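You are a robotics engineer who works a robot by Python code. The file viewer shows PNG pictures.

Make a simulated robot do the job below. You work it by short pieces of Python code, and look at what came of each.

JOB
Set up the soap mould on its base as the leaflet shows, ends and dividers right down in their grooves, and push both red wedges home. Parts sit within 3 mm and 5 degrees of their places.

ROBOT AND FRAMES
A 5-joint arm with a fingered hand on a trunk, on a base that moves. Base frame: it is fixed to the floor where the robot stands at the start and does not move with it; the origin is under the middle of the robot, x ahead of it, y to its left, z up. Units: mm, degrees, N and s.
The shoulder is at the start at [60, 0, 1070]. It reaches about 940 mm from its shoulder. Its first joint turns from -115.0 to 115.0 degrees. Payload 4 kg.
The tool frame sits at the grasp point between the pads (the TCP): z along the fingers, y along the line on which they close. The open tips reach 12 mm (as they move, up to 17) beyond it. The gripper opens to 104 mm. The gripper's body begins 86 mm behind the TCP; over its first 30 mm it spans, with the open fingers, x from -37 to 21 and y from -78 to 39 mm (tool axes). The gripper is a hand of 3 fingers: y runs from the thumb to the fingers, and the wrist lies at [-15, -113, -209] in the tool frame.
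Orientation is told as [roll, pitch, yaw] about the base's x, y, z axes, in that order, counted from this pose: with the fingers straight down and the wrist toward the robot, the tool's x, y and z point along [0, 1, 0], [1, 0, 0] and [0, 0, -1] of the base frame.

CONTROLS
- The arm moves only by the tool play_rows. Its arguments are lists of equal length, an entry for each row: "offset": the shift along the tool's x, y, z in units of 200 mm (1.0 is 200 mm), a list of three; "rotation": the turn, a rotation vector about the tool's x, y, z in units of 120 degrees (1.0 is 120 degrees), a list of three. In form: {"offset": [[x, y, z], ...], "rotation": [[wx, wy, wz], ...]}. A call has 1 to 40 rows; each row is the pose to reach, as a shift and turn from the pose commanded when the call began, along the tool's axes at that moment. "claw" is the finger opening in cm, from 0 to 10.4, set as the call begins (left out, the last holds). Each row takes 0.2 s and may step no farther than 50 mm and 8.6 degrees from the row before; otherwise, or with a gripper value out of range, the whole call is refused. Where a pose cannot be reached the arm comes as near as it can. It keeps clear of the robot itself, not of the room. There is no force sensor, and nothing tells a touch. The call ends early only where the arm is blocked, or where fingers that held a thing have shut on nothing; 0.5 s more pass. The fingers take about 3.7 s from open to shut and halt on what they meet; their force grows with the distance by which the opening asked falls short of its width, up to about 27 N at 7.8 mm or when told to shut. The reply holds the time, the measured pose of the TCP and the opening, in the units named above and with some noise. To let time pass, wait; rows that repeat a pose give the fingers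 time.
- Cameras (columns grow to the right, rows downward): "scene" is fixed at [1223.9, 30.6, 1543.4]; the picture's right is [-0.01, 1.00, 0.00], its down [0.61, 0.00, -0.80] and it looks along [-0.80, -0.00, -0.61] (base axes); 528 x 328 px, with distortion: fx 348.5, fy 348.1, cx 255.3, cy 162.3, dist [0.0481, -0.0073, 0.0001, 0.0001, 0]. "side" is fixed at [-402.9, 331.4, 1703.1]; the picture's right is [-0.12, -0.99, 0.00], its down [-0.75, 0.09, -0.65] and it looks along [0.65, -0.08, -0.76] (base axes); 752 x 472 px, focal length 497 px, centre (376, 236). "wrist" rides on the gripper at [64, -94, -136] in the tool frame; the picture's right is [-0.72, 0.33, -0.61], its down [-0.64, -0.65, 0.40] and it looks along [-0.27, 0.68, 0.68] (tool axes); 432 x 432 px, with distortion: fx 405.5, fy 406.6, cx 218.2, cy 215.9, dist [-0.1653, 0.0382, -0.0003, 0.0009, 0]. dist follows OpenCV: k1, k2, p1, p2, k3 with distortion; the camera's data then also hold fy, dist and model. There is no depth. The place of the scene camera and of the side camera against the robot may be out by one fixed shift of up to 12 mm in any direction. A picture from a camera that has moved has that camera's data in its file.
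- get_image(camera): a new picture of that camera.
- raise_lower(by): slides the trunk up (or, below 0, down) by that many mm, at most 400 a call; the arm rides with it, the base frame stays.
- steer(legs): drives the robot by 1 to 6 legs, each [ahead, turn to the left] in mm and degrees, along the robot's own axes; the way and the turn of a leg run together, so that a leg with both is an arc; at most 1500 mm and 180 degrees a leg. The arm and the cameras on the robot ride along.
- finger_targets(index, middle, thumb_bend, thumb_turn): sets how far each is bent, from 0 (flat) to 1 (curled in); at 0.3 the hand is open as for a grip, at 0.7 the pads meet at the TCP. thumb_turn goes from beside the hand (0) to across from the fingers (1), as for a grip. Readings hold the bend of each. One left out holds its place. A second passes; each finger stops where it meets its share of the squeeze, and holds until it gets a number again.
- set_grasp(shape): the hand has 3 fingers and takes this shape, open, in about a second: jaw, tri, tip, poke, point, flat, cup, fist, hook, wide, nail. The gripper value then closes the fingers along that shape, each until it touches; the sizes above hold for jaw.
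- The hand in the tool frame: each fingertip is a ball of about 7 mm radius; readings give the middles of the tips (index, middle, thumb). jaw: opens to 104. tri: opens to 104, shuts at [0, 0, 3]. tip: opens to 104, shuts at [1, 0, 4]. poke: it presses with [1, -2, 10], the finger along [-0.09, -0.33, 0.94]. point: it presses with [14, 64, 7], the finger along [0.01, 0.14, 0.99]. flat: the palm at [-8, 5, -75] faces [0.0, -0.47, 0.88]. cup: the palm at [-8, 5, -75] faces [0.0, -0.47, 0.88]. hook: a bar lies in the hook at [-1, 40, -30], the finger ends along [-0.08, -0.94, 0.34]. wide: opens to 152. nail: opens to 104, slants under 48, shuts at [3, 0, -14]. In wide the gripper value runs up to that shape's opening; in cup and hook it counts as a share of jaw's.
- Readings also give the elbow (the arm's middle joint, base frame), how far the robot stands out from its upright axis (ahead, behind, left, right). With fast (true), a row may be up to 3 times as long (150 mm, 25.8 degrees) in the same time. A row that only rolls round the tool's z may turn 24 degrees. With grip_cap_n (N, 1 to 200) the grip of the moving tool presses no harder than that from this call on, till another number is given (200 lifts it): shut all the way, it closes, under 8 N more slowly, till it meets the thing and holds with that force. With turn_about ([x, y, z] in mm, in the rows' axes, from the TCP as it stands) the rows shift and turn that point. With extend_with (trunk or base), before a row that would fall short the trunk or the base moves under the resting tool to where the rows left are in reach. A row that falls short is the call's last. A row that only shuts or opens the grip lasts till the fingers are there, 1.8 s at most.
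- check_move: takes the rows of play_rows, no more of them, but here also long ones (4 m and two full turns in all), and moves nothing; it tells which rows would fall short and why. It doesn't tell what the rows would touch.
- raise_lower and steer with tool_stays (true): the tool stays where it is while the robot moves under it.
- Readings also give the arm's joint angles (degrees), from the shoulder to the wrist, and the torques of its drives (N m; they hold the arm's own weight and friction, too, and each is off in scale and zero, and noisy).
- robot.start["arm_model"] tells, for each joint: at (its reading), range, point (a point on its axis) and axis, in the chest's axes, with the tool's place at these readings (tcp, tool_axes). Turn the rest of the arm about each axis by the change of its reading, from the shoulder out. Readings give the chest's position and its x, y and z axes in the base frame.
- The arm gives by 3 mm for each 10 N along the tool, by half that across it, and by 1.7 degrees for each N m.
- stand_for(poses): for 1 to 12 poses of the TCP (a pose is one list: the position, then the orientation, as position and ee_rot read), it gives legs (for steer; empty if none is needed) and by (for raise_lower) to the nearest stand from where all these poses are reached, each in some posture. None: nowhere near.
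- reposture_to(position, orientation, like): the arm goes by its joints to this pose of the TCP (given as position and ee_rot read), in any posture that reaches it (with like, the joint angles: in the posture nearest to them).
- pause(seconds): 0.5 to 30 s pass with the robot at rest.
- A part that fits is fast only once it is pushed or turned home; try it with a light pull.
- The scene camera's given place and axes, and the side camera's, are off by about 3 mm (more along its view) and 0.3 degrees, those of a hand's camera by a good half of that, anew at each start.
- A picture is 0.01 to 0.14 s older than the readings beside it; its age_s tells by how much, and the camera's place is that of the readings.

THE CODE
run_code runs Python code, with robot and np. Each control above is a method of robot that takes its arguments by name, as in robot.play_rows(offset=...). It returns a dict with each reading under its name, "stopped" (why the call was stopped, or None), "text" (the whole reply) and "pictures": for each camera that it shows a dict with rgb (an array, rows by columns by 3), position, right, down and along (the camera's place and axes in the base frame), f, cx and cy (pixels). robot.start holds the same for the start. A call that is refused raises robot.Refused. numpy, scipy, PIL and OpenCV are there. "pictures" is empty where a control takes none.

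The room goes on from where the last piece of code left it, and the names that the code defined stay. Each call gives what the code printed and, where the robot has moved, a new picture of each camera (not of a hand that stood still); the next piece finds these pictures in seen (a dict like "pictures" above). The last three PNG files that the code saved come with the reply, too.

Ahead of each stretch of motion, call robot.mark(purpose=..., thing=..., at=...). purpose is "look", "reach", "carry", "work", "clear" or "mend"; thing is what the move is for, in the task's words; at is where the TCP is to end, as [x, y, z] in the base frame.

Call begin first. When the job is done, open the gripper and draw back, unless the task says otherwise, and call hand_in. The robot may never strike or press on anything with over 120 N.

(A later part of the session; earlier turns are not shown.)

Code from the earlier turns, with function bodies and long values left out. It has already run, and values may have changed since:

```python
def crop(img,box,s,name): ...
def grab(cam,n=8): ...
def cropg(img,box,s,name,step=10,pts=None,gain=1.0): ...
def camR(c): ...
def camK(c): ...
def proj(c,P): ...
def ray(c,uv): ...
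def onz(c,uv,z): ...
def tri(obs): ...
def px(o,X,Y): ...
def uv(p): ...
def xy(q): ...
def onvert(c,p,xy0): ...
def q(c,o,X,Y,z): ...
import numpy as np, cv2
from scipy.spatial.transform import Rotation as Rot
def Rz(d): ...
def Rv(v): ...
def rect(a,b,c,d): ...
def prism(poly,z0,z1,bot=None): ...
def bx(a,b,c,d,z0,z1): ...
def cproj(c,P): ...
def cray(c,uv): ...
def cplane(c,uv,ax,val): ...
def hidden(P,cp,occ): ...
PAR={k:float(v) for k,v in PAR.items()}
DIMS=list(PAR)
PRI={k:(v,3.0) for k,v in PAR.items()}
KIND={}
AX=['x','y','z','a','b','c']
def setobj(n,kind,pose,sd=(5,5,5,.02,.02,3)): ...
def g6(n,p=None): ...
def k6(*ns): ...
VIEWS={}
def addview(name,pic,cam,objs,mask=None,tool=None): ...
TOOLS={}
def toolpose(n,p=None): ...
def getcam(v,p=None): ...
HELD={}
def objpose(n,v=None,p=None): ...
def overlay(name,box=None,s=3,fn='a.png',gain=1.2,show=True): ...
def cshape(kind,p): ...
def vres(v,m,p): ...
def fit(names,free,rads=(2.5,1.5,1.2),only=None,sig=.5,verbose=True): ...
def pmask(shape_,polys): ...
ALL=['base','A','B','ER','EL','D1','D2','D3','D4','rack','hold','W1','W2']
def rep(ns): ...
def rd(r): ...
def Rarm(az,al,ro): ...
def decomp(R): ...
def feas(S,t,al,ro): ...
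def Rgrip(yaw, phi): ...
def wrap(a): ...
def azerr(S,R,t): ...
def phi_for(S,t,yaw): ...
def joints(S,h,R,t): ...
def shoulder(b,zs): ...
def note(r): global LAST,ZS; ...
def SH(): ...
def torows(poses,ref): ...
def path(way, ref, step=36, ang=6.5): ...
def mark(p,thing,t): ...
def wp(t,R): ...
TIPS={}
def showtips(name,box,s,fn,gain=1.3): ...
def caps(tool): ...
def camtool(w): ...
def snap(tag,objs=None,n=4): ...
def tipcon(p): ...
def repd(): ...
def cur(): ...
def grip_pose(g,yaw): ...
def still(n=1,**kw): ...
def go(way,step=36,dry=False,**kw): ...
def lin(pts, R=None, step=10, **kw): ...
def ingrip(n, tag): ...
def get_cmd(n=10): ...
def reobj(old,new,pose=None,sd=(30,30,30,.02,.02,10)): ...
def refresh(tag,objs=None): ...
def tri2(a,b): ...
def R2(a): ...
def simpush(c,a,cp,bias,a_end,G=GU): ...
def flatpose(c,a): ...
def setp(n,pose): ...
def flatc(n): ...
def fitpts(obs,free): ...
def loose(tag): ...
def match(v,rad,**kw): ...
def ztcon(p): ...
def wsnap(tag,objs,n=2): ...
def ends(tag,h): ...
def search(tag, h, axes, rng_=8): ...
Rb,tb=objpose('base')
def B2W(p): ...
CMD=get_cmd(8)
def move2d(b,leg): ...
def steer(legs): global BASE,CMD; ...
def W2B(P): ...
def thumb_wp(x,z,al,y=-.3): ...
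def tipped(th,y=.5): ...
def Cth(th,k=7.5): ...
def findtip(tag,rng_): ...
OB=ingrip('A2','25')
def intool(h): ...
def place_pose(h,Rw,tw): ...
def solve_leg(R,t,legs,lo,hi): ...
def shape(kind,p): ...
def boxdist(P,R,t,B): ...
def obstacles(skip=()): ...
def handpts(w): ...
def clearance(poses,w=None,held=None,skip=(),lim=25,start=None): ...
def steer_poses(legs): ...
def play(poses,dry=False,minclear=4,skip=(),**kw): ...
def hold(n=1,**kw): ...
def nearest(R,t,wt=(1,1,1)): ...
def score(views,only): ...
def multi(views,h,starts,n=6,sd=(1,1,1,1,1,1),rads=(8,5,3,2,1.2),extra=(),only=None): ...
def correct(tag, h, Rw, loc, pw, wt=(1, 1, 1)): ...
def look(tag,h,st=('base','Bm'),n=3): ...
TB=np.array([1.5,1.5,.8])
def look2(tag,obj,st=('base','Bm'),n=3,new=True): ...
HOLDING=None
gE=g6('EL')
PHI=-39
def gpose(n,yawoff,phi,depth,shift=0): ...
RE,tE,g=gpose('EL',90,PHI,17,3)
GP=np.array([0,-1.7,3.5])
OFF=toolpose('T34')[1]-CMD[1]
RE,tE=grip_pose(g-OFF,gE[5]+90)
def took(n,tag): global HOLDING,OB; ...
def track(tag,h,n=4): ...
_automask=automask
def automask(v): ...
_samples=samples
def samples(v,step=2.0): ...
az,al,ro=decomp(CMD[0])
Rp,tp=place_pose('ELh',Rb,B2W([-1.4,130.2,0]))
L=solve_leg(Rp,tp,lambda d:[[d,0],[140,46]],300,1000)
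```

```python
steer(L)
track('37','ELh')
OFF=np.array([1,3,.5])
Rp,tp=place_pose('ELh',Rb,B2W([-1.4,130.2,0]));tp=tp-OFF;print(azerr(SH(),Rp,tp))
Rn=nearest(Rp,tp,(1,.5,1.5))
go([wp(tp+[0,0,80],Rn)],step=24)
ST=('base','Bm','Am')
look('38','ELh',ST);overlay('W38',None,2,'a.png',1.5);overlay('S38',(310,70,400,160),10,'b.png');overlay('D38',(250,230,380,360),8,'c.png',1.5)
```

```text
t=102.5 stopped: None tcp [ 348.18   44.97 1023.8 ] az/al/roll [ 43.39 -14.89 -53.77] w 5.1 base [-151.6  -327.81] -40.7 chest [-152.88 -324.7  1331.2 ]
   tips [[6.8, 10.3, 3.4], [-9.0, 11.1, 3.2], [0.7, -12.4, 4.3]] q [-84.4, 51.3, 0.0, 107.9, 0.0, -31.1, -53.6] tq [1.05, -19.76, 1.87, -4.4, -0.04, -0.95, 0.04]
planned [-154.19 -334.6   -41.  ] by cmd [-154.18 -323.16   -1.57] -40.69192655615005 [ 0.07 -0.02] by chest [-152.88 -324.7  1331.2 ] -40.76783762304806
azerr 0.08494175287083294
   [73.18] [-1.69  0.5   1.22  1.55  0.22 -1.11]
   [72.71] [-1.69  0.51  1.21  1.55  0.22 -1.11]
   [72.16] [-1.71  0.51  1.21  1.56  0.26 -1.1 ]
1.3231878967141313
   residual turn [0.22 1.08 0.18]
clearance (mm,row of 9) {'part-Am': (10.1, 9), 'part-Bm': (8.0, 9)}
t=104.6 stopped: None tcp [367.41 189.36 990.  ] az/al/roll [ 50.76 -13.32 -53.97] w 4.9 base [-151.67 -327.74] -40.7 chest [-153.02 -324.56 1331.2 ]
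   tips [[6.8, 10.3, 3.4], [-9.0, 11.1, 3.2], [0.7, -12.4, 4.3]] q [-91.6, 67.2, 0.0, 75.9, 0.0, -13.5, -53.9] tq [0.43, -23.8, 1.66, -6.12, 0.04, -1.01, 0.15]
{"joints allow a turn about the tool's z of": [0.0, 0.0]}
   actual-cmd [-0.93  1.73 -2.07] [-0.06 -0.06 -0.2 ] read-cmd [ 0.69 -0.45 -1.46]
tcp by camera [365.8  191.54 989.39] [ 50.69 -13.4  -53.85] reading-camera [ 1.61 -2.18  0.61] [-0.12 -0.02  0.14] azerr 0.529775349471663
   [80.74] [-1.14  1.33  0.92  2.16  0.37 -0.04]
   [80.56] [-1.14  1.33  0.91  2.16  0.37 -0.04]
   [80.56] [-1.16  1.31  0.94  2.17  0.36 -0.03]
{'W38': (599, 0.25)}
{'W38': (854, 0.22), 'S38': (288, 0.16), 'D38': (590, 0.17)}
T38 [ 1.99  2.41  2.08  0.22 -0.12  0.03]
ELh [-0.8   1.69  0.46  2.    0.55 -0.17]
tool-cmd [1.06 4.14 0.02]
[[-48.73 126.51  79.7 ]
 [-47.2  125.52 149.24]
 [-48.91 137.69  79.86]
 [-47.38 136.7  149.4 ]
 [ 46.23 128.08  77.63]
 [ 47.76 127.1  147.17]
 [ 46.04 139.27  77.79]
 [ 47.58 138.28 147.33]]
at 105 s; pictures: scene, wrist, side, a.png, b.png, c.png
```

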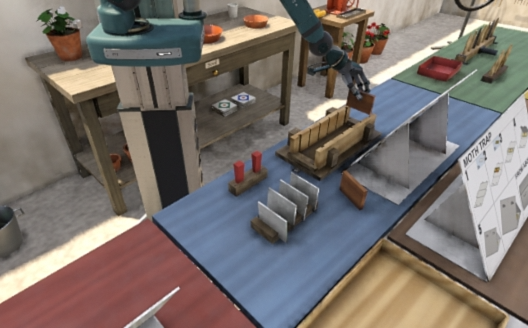

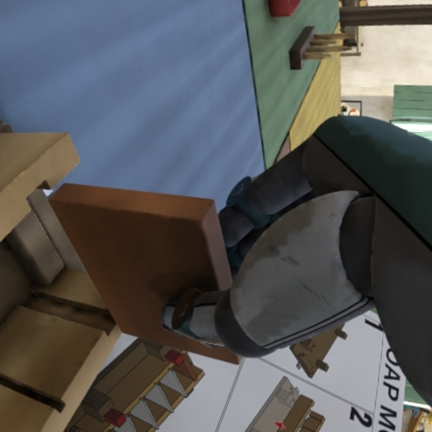

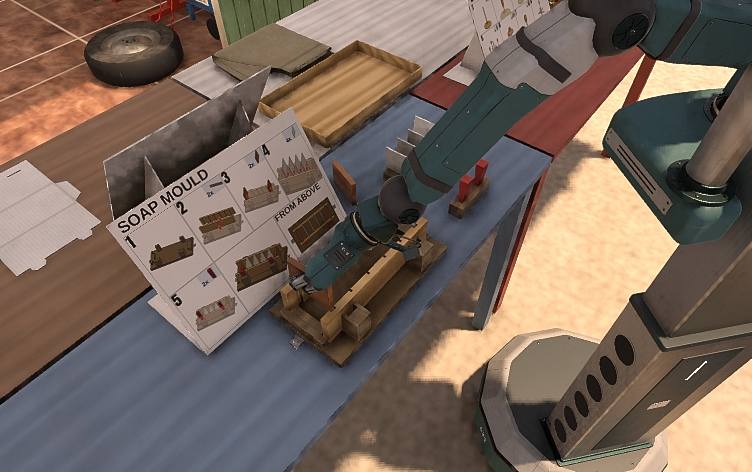

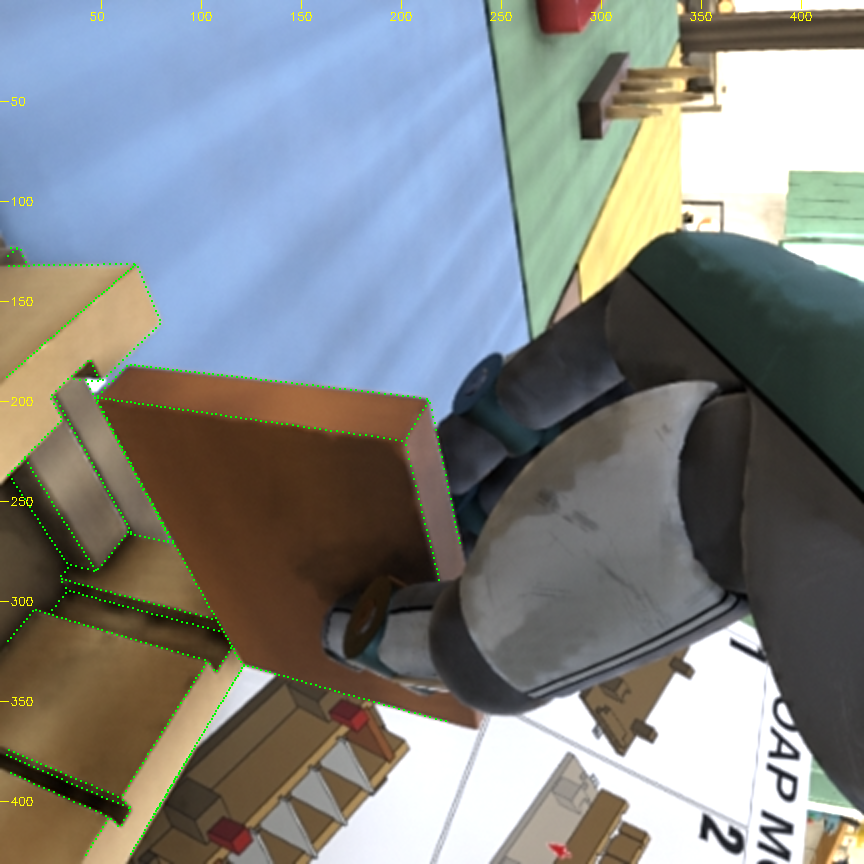

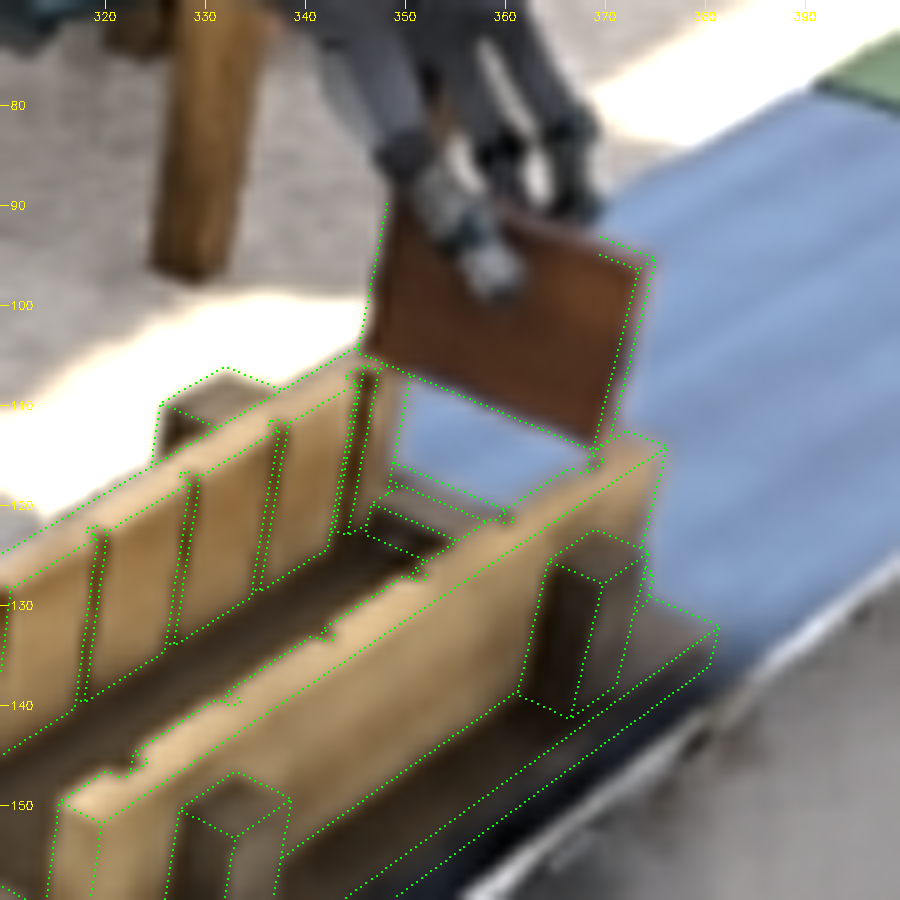

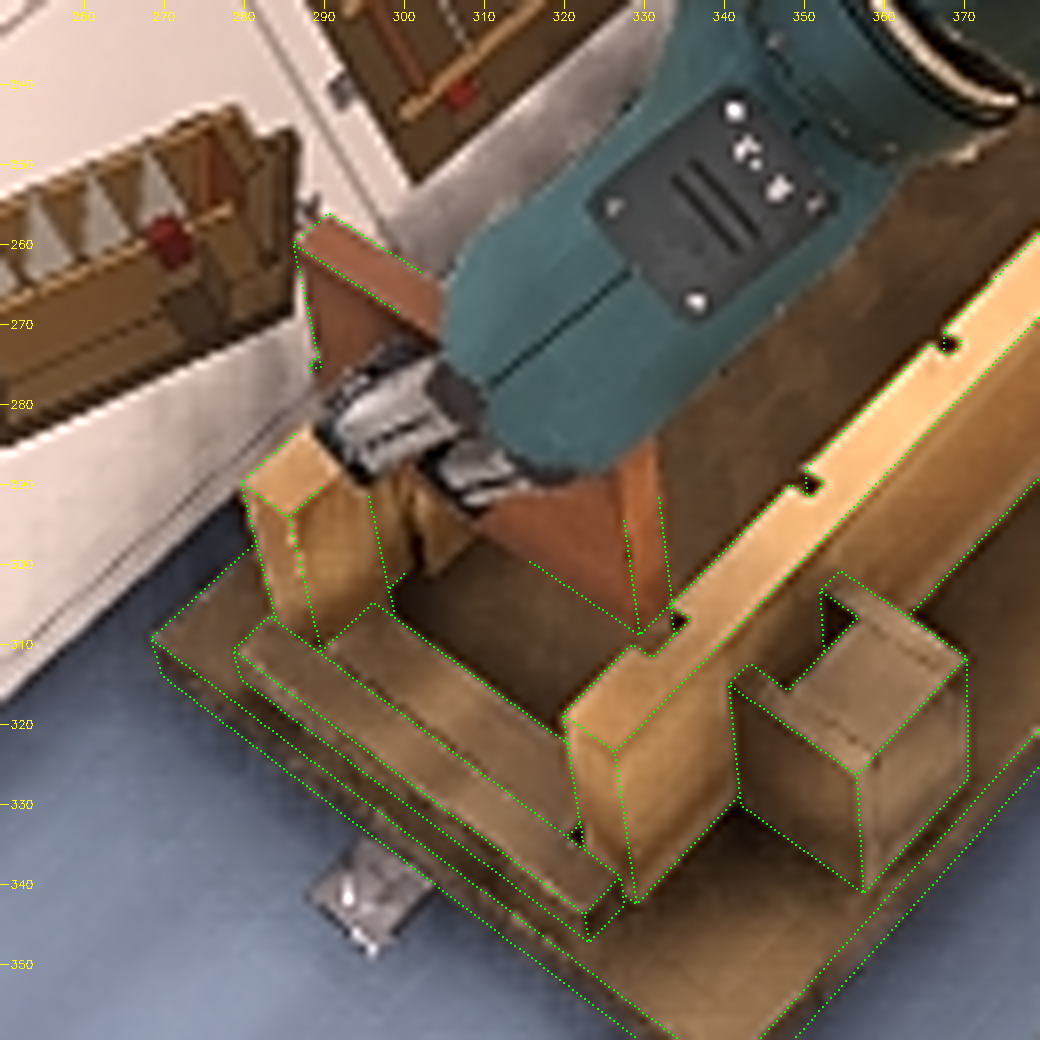

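```python
VIEWS['W32']['objs']=['base','Bm','A2h'];VIEWS['W33']['objs']=['base','Bm','Am']
for k in DIMS: PRI[k]=(PAR[k],.3)
for a,s in zip(AX,(.05,.05,.05,.02,.02,.02)): PRI['base.'+a]=(PAR['base.'+a],s)
for n_ in ('Am','Bm'):
    for a,s in zip(AX,(1,1,1,.05,.2,.2)): PRI[n_+'.'+a]=(PAR[n_+'.'+a] if a not in 'ab' else 0,s)
fit(['W33','S33','D33','W38','S38','D38','W23','W1','W2'],k6('T33','T38','T23','T1','T2','Am','Bm','ELh')+['St','Sl','Sh','gd','gp','ge','gw','gW','El','Et','Eh','sh','th','s0','t0','tw'],rads=(2,1.5,1.2),only=['base','Am','Bm','ELh','B']);repd()
def grooves(i):
    c=(i-2.5)*PAR['gp'] if 0<i<5 else np.sign(i-2.5)*PAR['ge']
    Ra,ta=objpose('Am');Rq,tq=objpose('Bm');x=PAR['St']/2-PAR['gd']
    return ta+Ra@[x,c,PAR['Sh']],tq+Rq@[x,-c,PAR['Sh']]
def slot(i):
    a,b=grooves(i);d=b-a;return Rz(np.degrees(np.arctan2(d[1],d[0]))),(a+b)/2,np.linalg.norm(d)
def state(tag,h,i):
    Rs,ps,Ls=slot(i);Ro,to=objpose(h,VIEWS['W'+tag]);E=cshape(KIND[h],PAR).reshape(-1,3);l=E[:,0].max()
    print('slot half length %.1f; bottom near'%(Ls/2),(to+Ro@[-l,0,0]-ps)@Rs,'far',(to+Ro@[l,0,0]-ps)@Rs,'turn',np.degrees(Rot.from_matrix(Rs.T@Ro).as_rotvec()))
print(W2B(np.array(grooves(5))),W2B(np.array(grooves(0))));state('38','ELh',5)
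Rs,ps,Ls=slot(5)
Rn,tn=correct('38','ELh',Rs,(0,0,0),ps+[0,0,4],(1,.6,1.5))
lin([tn],R=Rn,step=3,minclear=None)
look('39','ELh',ST);state('39','ELh',5);overlay('W39',(0,100,260,400),4,'a.png',1.5)
```

```text
{'W33': (1163, 0.12), 'S33': (270, 0.15), 'D33': (576, 0.16), 'W38': (848, 0.19), 'S38': (293, 0.16), 'D38': (589, 0.17), 'W23': (450, 0.19), 'W1': (533, 0.11), 'W2': (596, 0.13)}
{'b0': -105.7, 'b1': 84.2, 'bl': 179.8, 'bh': 17.5, 'pv': 104.3, 'p0': 58.0, 'p1': 78.9, 'pw': 14.8, 'ph': 55.0, 'co': 20.0, 'ci': 12.7, 'c0': -100.5, 'c1': -62.1, 'c2': -73.8, 'ch': 54.8, 'sw': 58.0, 'tw': 40.6, 's0': 161.4, 's1': 174.2, 't0': 142.9, 'sh': 13.1, 'th': 13.3, 'St': 15.8, 'Sl': 320.5, 'Sh': 69.7, 'gd': 6.0, 'gp': 52.1, 'ge': 130.4, 'gw': 5.3, 'gW': 13.4, 'El': 95.2, 'Et': 11.3, 'Eh': 69.6, 'Dl': 93.8, 'Dt': 3.6, 'Dh': 83.7, 'Rw': 80.1, 'Rl': 185.1, 'Rh': 25.1, 'Hw': 35.3, 'Hl': 130.3, 'Hh': 33.2, 'Wt': 20.8, 'Ww': 23.1, 'Wh': 85.2, 'Wa': 10.3, 'Wb': 0.9, 'zt': 840.4}
[[-50.54 129.98  70.25]
 [ 47.76 130.64  70.23]] [[ -50.01 -130.72   70.29]
 [  47.45 -130.06   70.2 ]]
slot half length 49.2; bottom near [-47.32   2.05   9.43] far [47.82  3.16  7.34] turn [0.83 1.27 0.66]
   azerr 2.5554969240089918
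   residual turn [0.5  1.76 0.37] shift [ 0.21 -2.3  -4.38]
clearance (mm,row of 2) {'part-base': (22.2, 2), 'part-Am': (5.7, 2), 'part-Bm': (2.6, 2)}
t=105.3 stopped: None tcp [367.84 187.52 986.6 ] az/al/roll [ 50.74 -12.97 -53.83] w 4.9 base [-151.67 -327.74] -40.7 chest [-152.95 -324.63 1331.2 ]
   tips [[6.8, 10.3, 3.4], [-9.0, 11.1, 3.2], [0.7, -12.4, 4.3]] q [-91.5, 67.5, 0.0, 75.8, 0.0, -13.2, -53.9] tq [0.84, -23.79, 0.56, -5.21, -0.02, -1.0, 0.1]
{"joints allow a turn about the tool's z of": [0.0, 0.0]}
   actual-cmd [-1.06  0.71 -1.87] [ 0.07 -0.31  0.07] read-cmd [ 0.9   0.01 -0.48]
tcp by camera [365.89 188.23 985.21] [ 50.73 -13.09 -53.78] reading-camera [ 1.95 -0.7   1.39] [-0.12  0.04  0.05] azerr 0.26511661931340313
   [80.27] [-0.83  1.47  0.72  2.03  0.35 -0.03]
   [80.06] [-0.84  1.47  0.73  2.04  0.36 -0.02]
   [80.01] [-0.84  1.47  0.73  2.04  0.35 -0.03]
{'W39': (634, 0.22)}
{'W39': (919, 0.19), 'S39': (292, 0.15), 'D39': (586, 0.17)}
T39 [ 1.57  4.37  2.41  0.13 -0.02 -0.04]
ELh [-0.66  1.67  0.42  1.9   0.5  -0.09]
tool-cmd [0.51 5.08 0.54]
[[-49.33 124.81  76.11]
 [-47.45 124.29 145.68]
 [-49.52 136.08  76.2 ]
 [-47.63 135.57 145.77]
 [ 45.79 126.37  73.54]
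 [ 47.67 125.86 143.11]
 [ 45.61 137.64  73.63]
 [ 47.49 137.13 143.2 ]]
slot half length 49.2; bottom near [-48.04   0.45   5.91] far [47.1   1.38  3.34] turn [0.44 1.55 0.55]
at 105 s; pictures: scene, wrist, side, a.png
```

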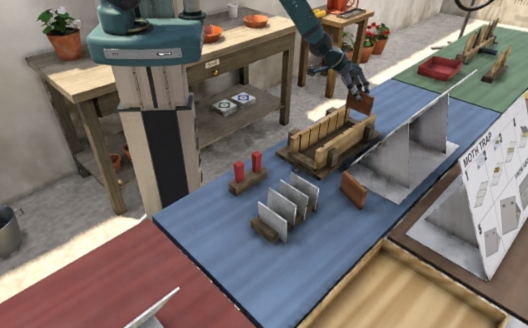

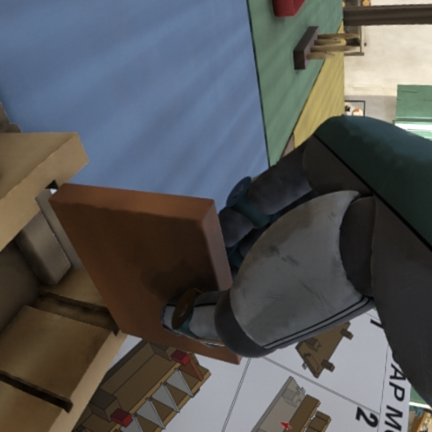

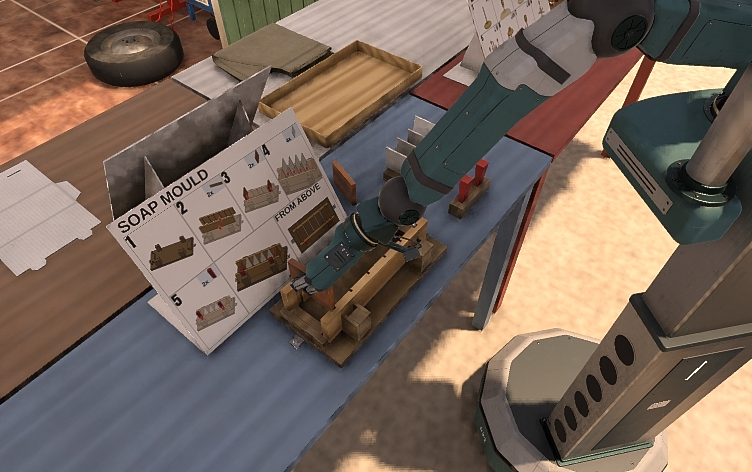

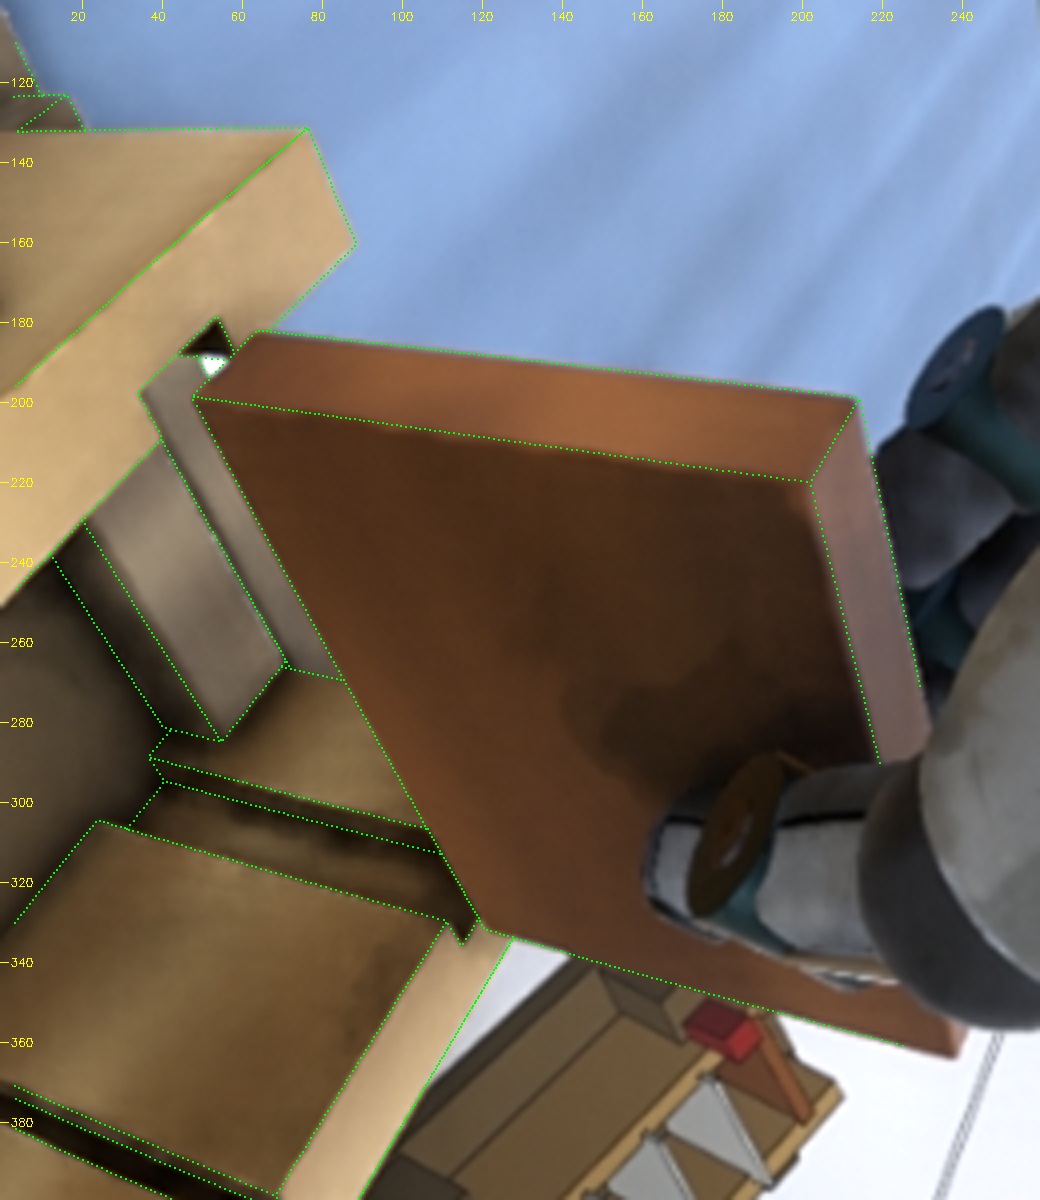

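```python
t=CMD[1]
lin([t+[.7,-1.3,-1.5],t+[.7,-1.3,-13]],step=3,minclear=None)
def look(tag,h,st=ST,n=3,i=None):
    global OFF
    snap(tag,OB);loose(tag)
    if h: multi(['W'+tag],h,[g6(h)],n)
    setp('T'+tag,[*((CMD[1]+OFF-TOOLS['T'+tag][1])),0,0,0]);PRI.update({'T'+tag+'.'+a:(PRI['T'+tag+'.'+a][0],s) for a,s in zip(AX,(1.5,1.5,1.5,.25,.25,.25))})
    fit(['W'+tag],k6('T'+tag),rads=(8,5,3),only=list(st),verbose=False)
    fit([k+tag for k in 'WSD'],k6('T'+tag,*([h] if h else [])),rads=(2,2,1.5,1.2),only=list(st)+[h]);rep(['T'+tag]+([h] if h else []))
    OFF=toolpose('T'+tag)[1]-CMD[1];print('tool-cmd',OFF)
    if i is not None: state(tag,h,i)
OFF=np.array([.5,5,.5])
look('40','ELh',i=5);overlay('W40',(0,100,260,400),4,'a.png',1.5)
```

```text
clearance (mm,row of 5) {'part-base': (13.2, 5), 'part-Am': (-4.9, 5), 'part-Bm': (-4.0, 5)}
t=106.6 stopped: None tcp [369.18 186.46 976.3 ] az/al/roll [ 50.69 -13.05 -53.75] w 4.6 base [-151.6  -327.81] -40.7 chest [-152.66 -324.77 1331.3 ]
   tips [[6.8, 10.3, 3.4], [-9.0, 11.1, 3.2], [-0.2, -12.3, 3.9]] q [-91.4, 69.1, 0.0, 74.8, 0.0, -13.9, -53.9] tq [-0.15, -20.5, 1.23, -3.95, -0.06, -0.23, 0.27]
{"joints allow a turn about the tool's z of": [0.0, 0.0]}
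   actual-cmd [0.02 2.22 1.95] [ 0.03 -0.35 -0.12] read-cmd [1.54 0.25 2.22]
tcp by camera [367.66 188.44 976.02] [ 50.49 -13.08 -53.85] reading-camera [ 1.52 -1.97  0.28] [0.02 0.08 0.14] azerr 0.44882240657113925
   [68.72] [-4.8   0.83  1.88  1.88  4.71 -0.24]
   [68.05] [-4.81  0.83  1.88  1.88  4.71 -0.25]
   [67.43] [-4.85  0.75  1.93  1.86  4.67 -0.22]
{'W40': (935, 0.22), 'S40': (283, 0.16), 'D40': (583, 0.21)}
T40 [ 2.09  2.85 -0.18  0.2   0.36  0.18]
ELh [-4.37  1.21  1.67  1.9   4.69 -0.42]
tool-cmd [2.11 5.08 1.77]
slot half length 49.2; bottom near [-49.48  -1.02  -0.75] far [ 45.15  -0.65 -10.82] turn [0.45 6.07 0.2 ]
at 107 s; pictures: scene, wrist, side, a.png
```

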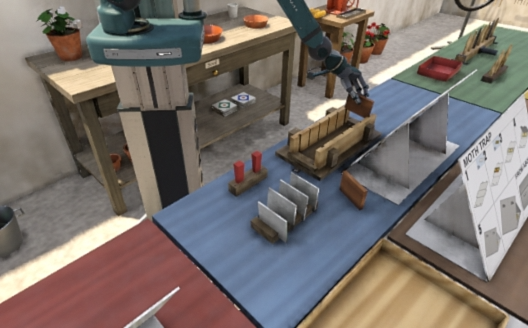

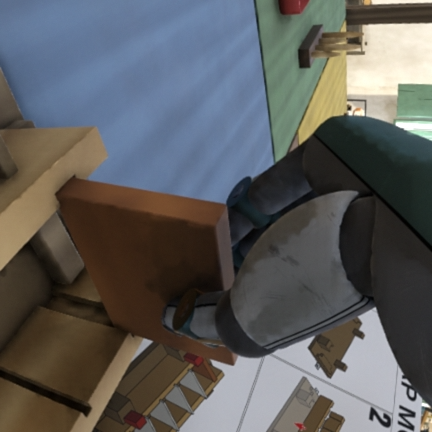

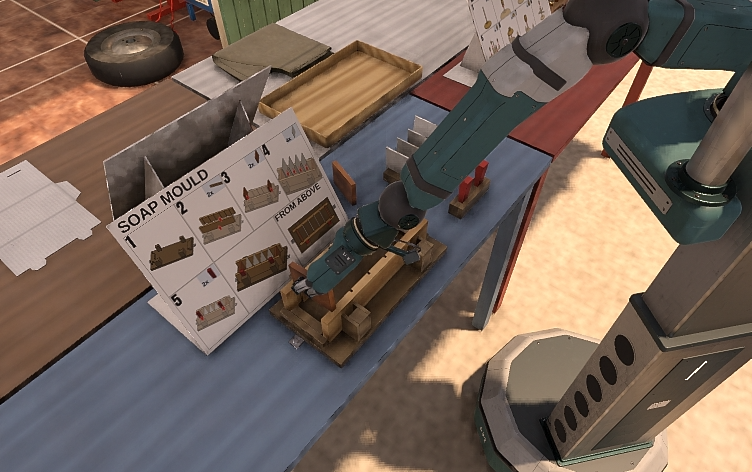

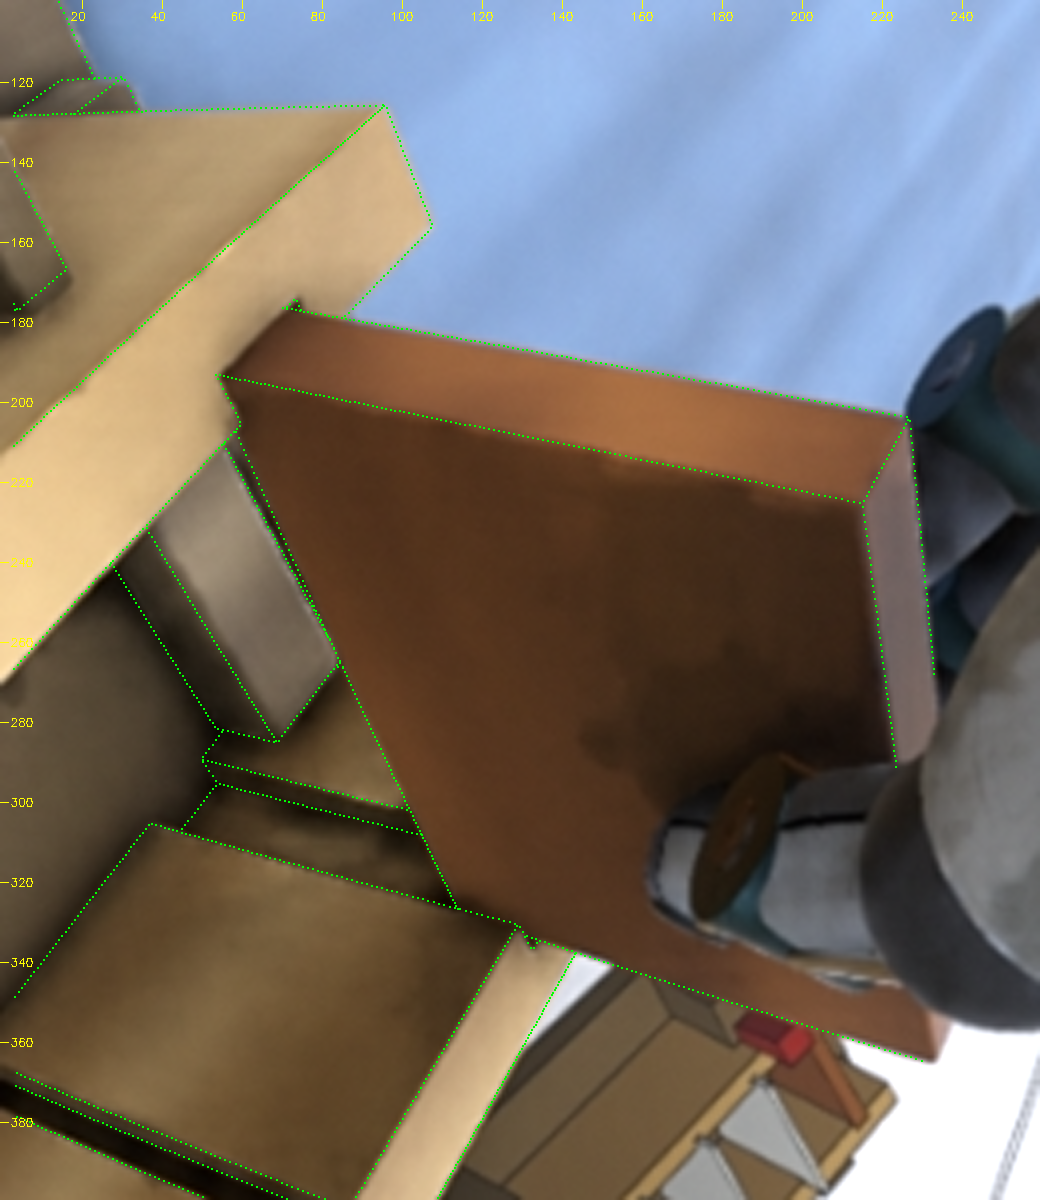

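```python
t=CMD[1]
lin([t+[0,0,4],t+[.8,.8,8]],step=4,minclear=None)
snap('41',OB);multi(['W41'],'ELh',[g6('ELh'),[-.66,1.67,.42,1.9,.5,-.09]],3)
look('41','ELh',i=5);overlay('W41',(0,100,260,400),4,'a.png',1.5)
```

```text
clearance (mm,row of 3) {'part-base': (17.5, 1), 'part-Am': (0.6, 1), 'part-Bm': (-0.8, 1)}
t=107.5 stopped: None tcp [366.56 186.53 983.3 ] az/al/roll [ 50.62 -12.96 -54.02] w 5.9 base [-151.67 -327.74] -40.7 chest [-153.02 -324.56 1331.2 ]
   tips [[6.3, 11.5, 4.0], [-9.0, 11.1, 3.2], [0.7, -11.9, 3.0]] q [-91.4, 68.0, 0.0, 75.6, 0.0, -13.6, -53.9] tq [0.76, -23.48, 1.38, -5.55, -0.03, -0.83, 0.23]
{"joints allow a turn about the tool's z of": [0.0, 0.0]}
   actual-cmd [-2.13  0.17  0.22] [-0.11 -0.39 -0.04] read-cmd [-1.88 -0.48  1.22]
tcp by camera [366.31 187.18 982.3 ] [ 50.47 -13.   -54.  ] reading-camera [ 0.25 -0.65  1.  ] [-0.04  0.02  0.16] azerr 0.5095238368028561
   [69.64] [-1.81  1.89  1.03  2.13  1.46 -1.44]
   [69.44] [-1.83  1.88  1.04  2.13  1.47 -1.43]
   [69.36] [-1.82  1.87  1.04  2.13  1.46 -1.44]
tcp by camera [366.31 187.18 982.3 ] [ 50.47 -13.   -54.  ] reading-camera [ 0.25 -0.65  1.  ] [-0.04  0.02  0.16] azerr 0.5095238368028561
   [69.64] [-1.77  1.9   1.02  2.12  1.45 -1.46]
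   [69.39] [-1.82  1.87  1.05  2.14  1.44 -1.44]
   [68.8] [-1.8   1.86  1.08  2.16  1.42 -1.47]
{'W41': (960, 0.19), 'S41': (289, 0.15), 'D41': (585, 0.16)}
T41 [ 1.47  4.09 -0.23  0.24  0.05 -0.  ]
ELh [-1.72  2.04  0.8   2.02  1.59 -1.47]
tool-cmd [-0.66  4.26 -0.01]
slot half length 49.2; bottom near [-48.73   0.66   1.64] far [46.33 -0.85 -2.7 ] turn [ 0.48  2.61 -0.92]
at 108 s; pictures: scene, wrist, side, a.png
```

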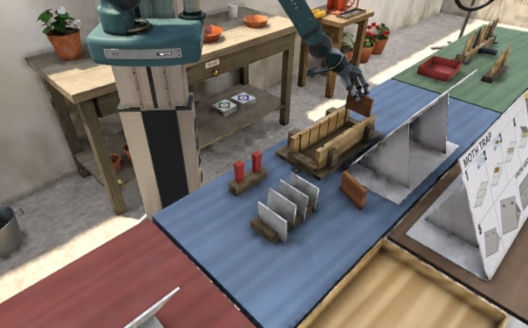

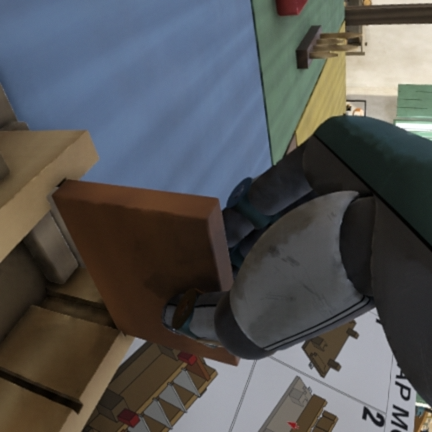

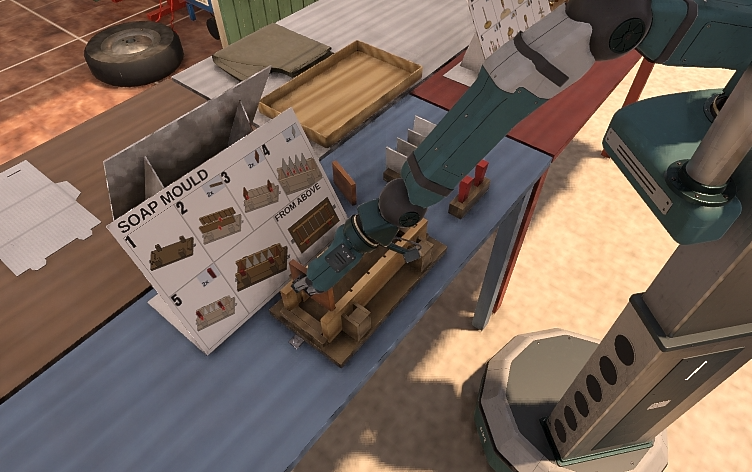

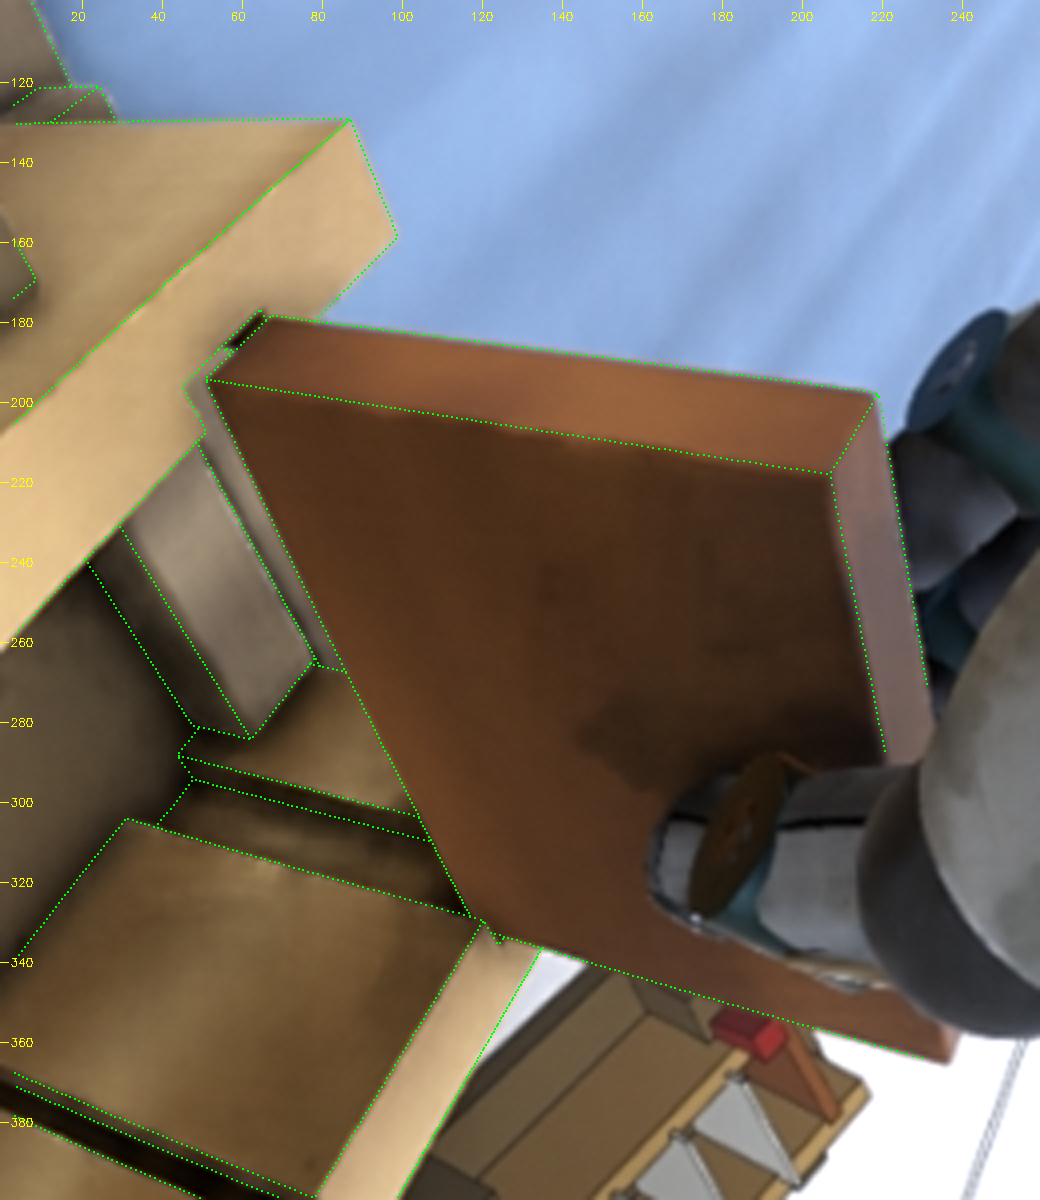

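```python
Rn,tn=correct('41','ELh',Rs,(0,0,0),ps+Rs@[.5,.1,-.8],(1,.6,1.5))
lin([tn,tn+[0,0,-7]],R=Rn,step=2.5,minclear=None)
look('42','ELh',i=5);overlay('W42',(0,100,260,400),4,'a.png',1.5)
```

```text
azerr 1.3915094281325935
   residual turn [0.28 0.97 0.21] shift [ 0.19  0.44 -0.16]
clearance (mm,row of 4) {'part-base': (12.7, 4), 'part-Am': (-3.4, 3), 'part-Bm': (-3.0, 4)}
t=108.8 stopped: None tcp [367.41 188.8  978.1 ] az/al/roll [ 50.72 -14.08 -55.5 ] w 6.5 base [-151.67 -327.74] -40.6 chest [-155.  -324.7 1329.6]
   tips [[5.9, 9.9, 4.1], [-9.0, 11.1, 3.2], [0.7, -11.9, 3.0]] q [-91.6, 68.8, 0.0, 75.6, 0.0, -15.4, -55.4] tq [4.11, -20.5, 1.48, -4.11, 0.0, -0.54, 0.08]
{"joints allow a turn about the tool's z of": [0.0, 0.0]}
   actual-cmd [-4.05  1.07  2.15] [ 0.19 -0.2  -0.07] read-cmd [-1.22  1.34  3.19]
tcp by camera [364.58 188.52 977.06] [ 50.7  -14.02 -55.38] reading-camera [2.83 0.28 1.04] [-0.01 -0.12  0.1 ] azerr 0.5199344270905613
   [57.68] [-0.43 -1.73  2.78 -0.29 -2.93 -2.18]
   [57.29] [-0.45 -1.74  2.8  -0.28 -2.93 -2.17]
   [35.41] [-3.61 -3.87  6.92 -2.22  0.6  -1.48]
{'W42': (958, 0.21), 'S42': (284, 0.16), 'D42': (586, 0.16)}
T42 [1.69 4.09 1.5  0.17 0.01 0.02]
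ELh [ 1.43 -0.18  1.57 -0.46 -2.93 -3.21]
tool-cmd [-2.36  5.16  3.65]
slot half length 49.2; bottom near [-45.51   0.31  -6.15] far [49.45 -2.05 -0.34] turn [-1.9  -3.48 -1.48]
at 109 s; pictures: scene, wrist, side, a.png
```

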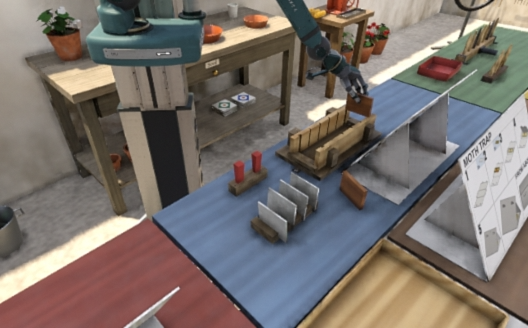

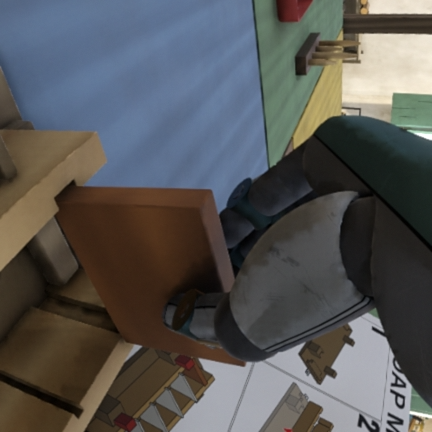

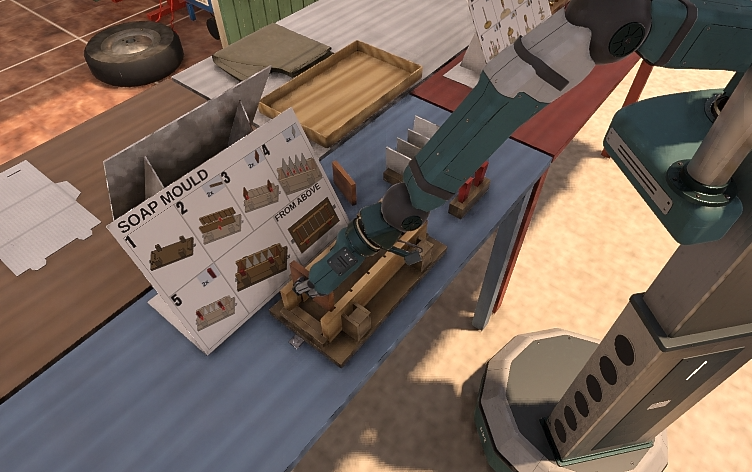

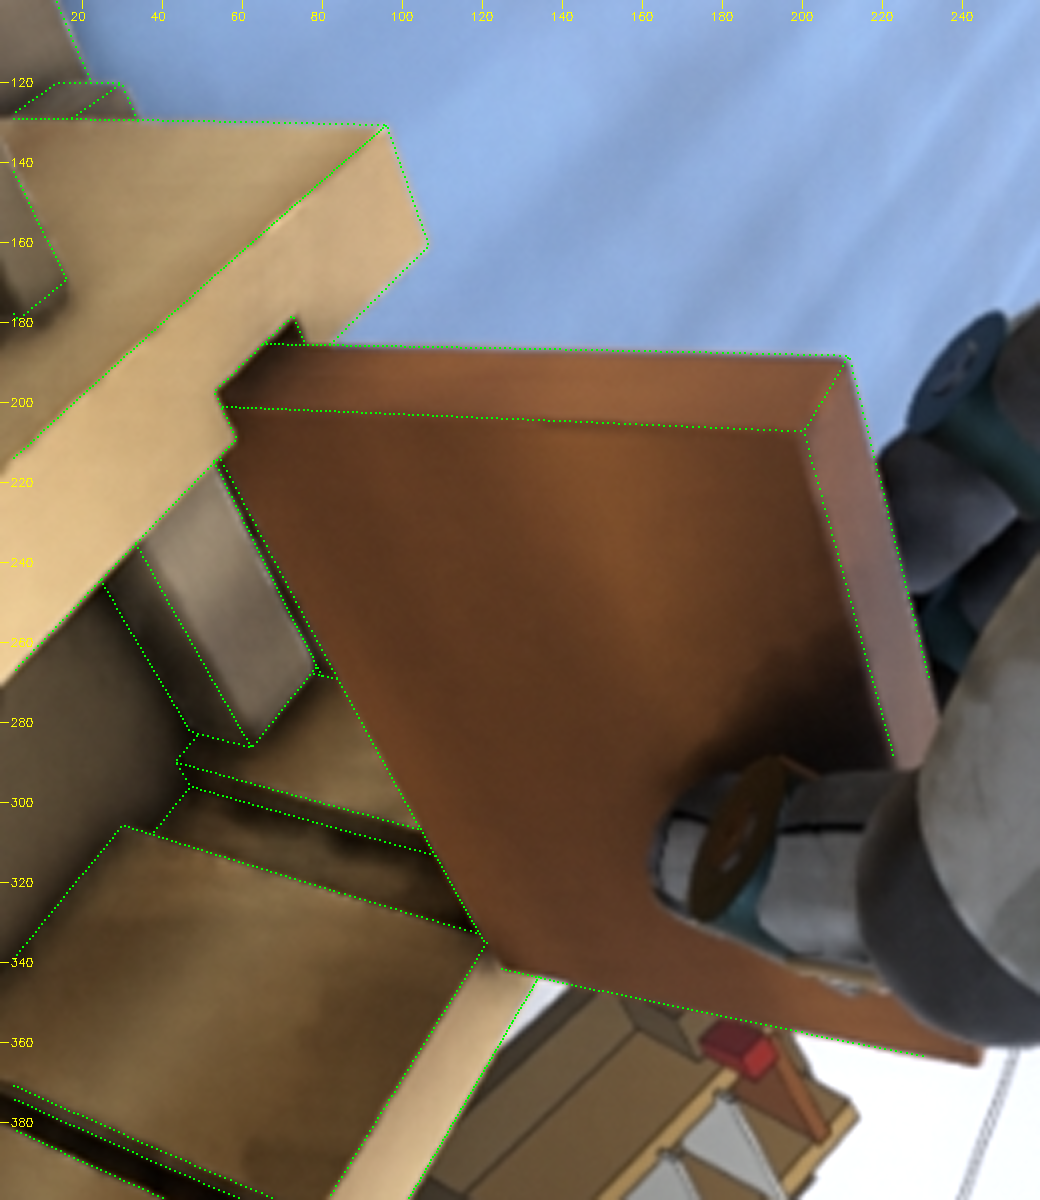

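```python
R,t=CMD;Rn=nearest(Rv([0,-.9,.9])@R,t)
lin([t+[-2,0,5]],R=Rn,step=2.5,minclear=None)
snap('43',OB);multi(['W43'],'ELh',[g6('ELh'),[-.66,1.67,.42,1.9,.5,-1.5]],3)
OFF=np.array([-.5,4.5,.5]);look('43','ELh',i=5);overlay('W43',(0,100,260,400),4,'a.png',1.5)
```

```text
residual turn [-0.09 -0.11 -0.17]
clearance (mm,row of 3) {'part-base': (15.6, 1), 'part-Am': (-1.2, 3), 'part-Bm': (-2.3, 1)}
t=109.9 stopped: None tcp [366.63 188.02 979.4 ] az/al/roll [ 51.07 -14.48 -56.08] w 4.3 base [-151.6  -327.81] -40.7 chest [-154.86 -324.7  1330.3 ]
   tips [[5.9, 10.3, 3.8], [-12.4, 9.5, 5.1], [0.2, -12.0, 2.6]] q [-91.7, 68.4, 0.0, 76.5, 0.0, -16.3, -56.2] tq [1.22, -23.94, 1.53, -5.53, -0.05, -0.84, 0.16]
{"joints allow a turn about the tool's z of": [0.0, 0.0]}
   actual-cmd [-1.81  1.64 -0.41] [ 0.25  0.08 -0.32] read-cmd [ 0.01  0.57 -0.51]
tcp by camera [364.82 189.09 979.5 ] [ 50.7  -14.46 -56.13] reading-camera [ 1.81 -1.07 -0.1 ] [0.04 0.02 0.34] azerr 0.5770708222964913
   [70.24] [ 0.08  0.    1.14 -0.2  -0.56 -3.02]
   [70.02] [ 0.08 -0.    1.14 -0.21 -0.56 -3.01]
   [57.85] [-2.99 -2.76  2.55 -0.61 -0.24 -1.56]
tcp by camera [364.82 189.09 979.5 ] [ 50.7  -14.46 -56.13] reading-camera [ 1.81 -1.07 -0.1 ] [0.04 0.02 0.34] azerr 0.5770708222964913
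   [57.77] [-3.05 -2.81  2.54 -0.64 -0.2  -1.55]
   [57.61] [-3.01 -2.77  2.53 -0.63 -0.21 -1.56]
   [57.39] [-3.01 -2.78  2.52 -0.64 -0.21 -1.57]
{'W43': (978, 0.19), 'S43': (286, 0.16), 'D43': (590, 0.16)}
T43 [ 1.7   2.93  0.81  0.15 -0.04  0.1 ]
ELh [ 0.2   0.09  1.01 -0.28 -0.53 -3.05]
tool-cmd [-0.11  4.57  0.4 ]
slot half length 49.2; bottom near [-45.8   -0.65  -3.62] far [49.31 -1.94 -0.52] turn [-1.8  -1.85 -0.81]
at 110 s; pictures: scene, wrist, side, a.png
```

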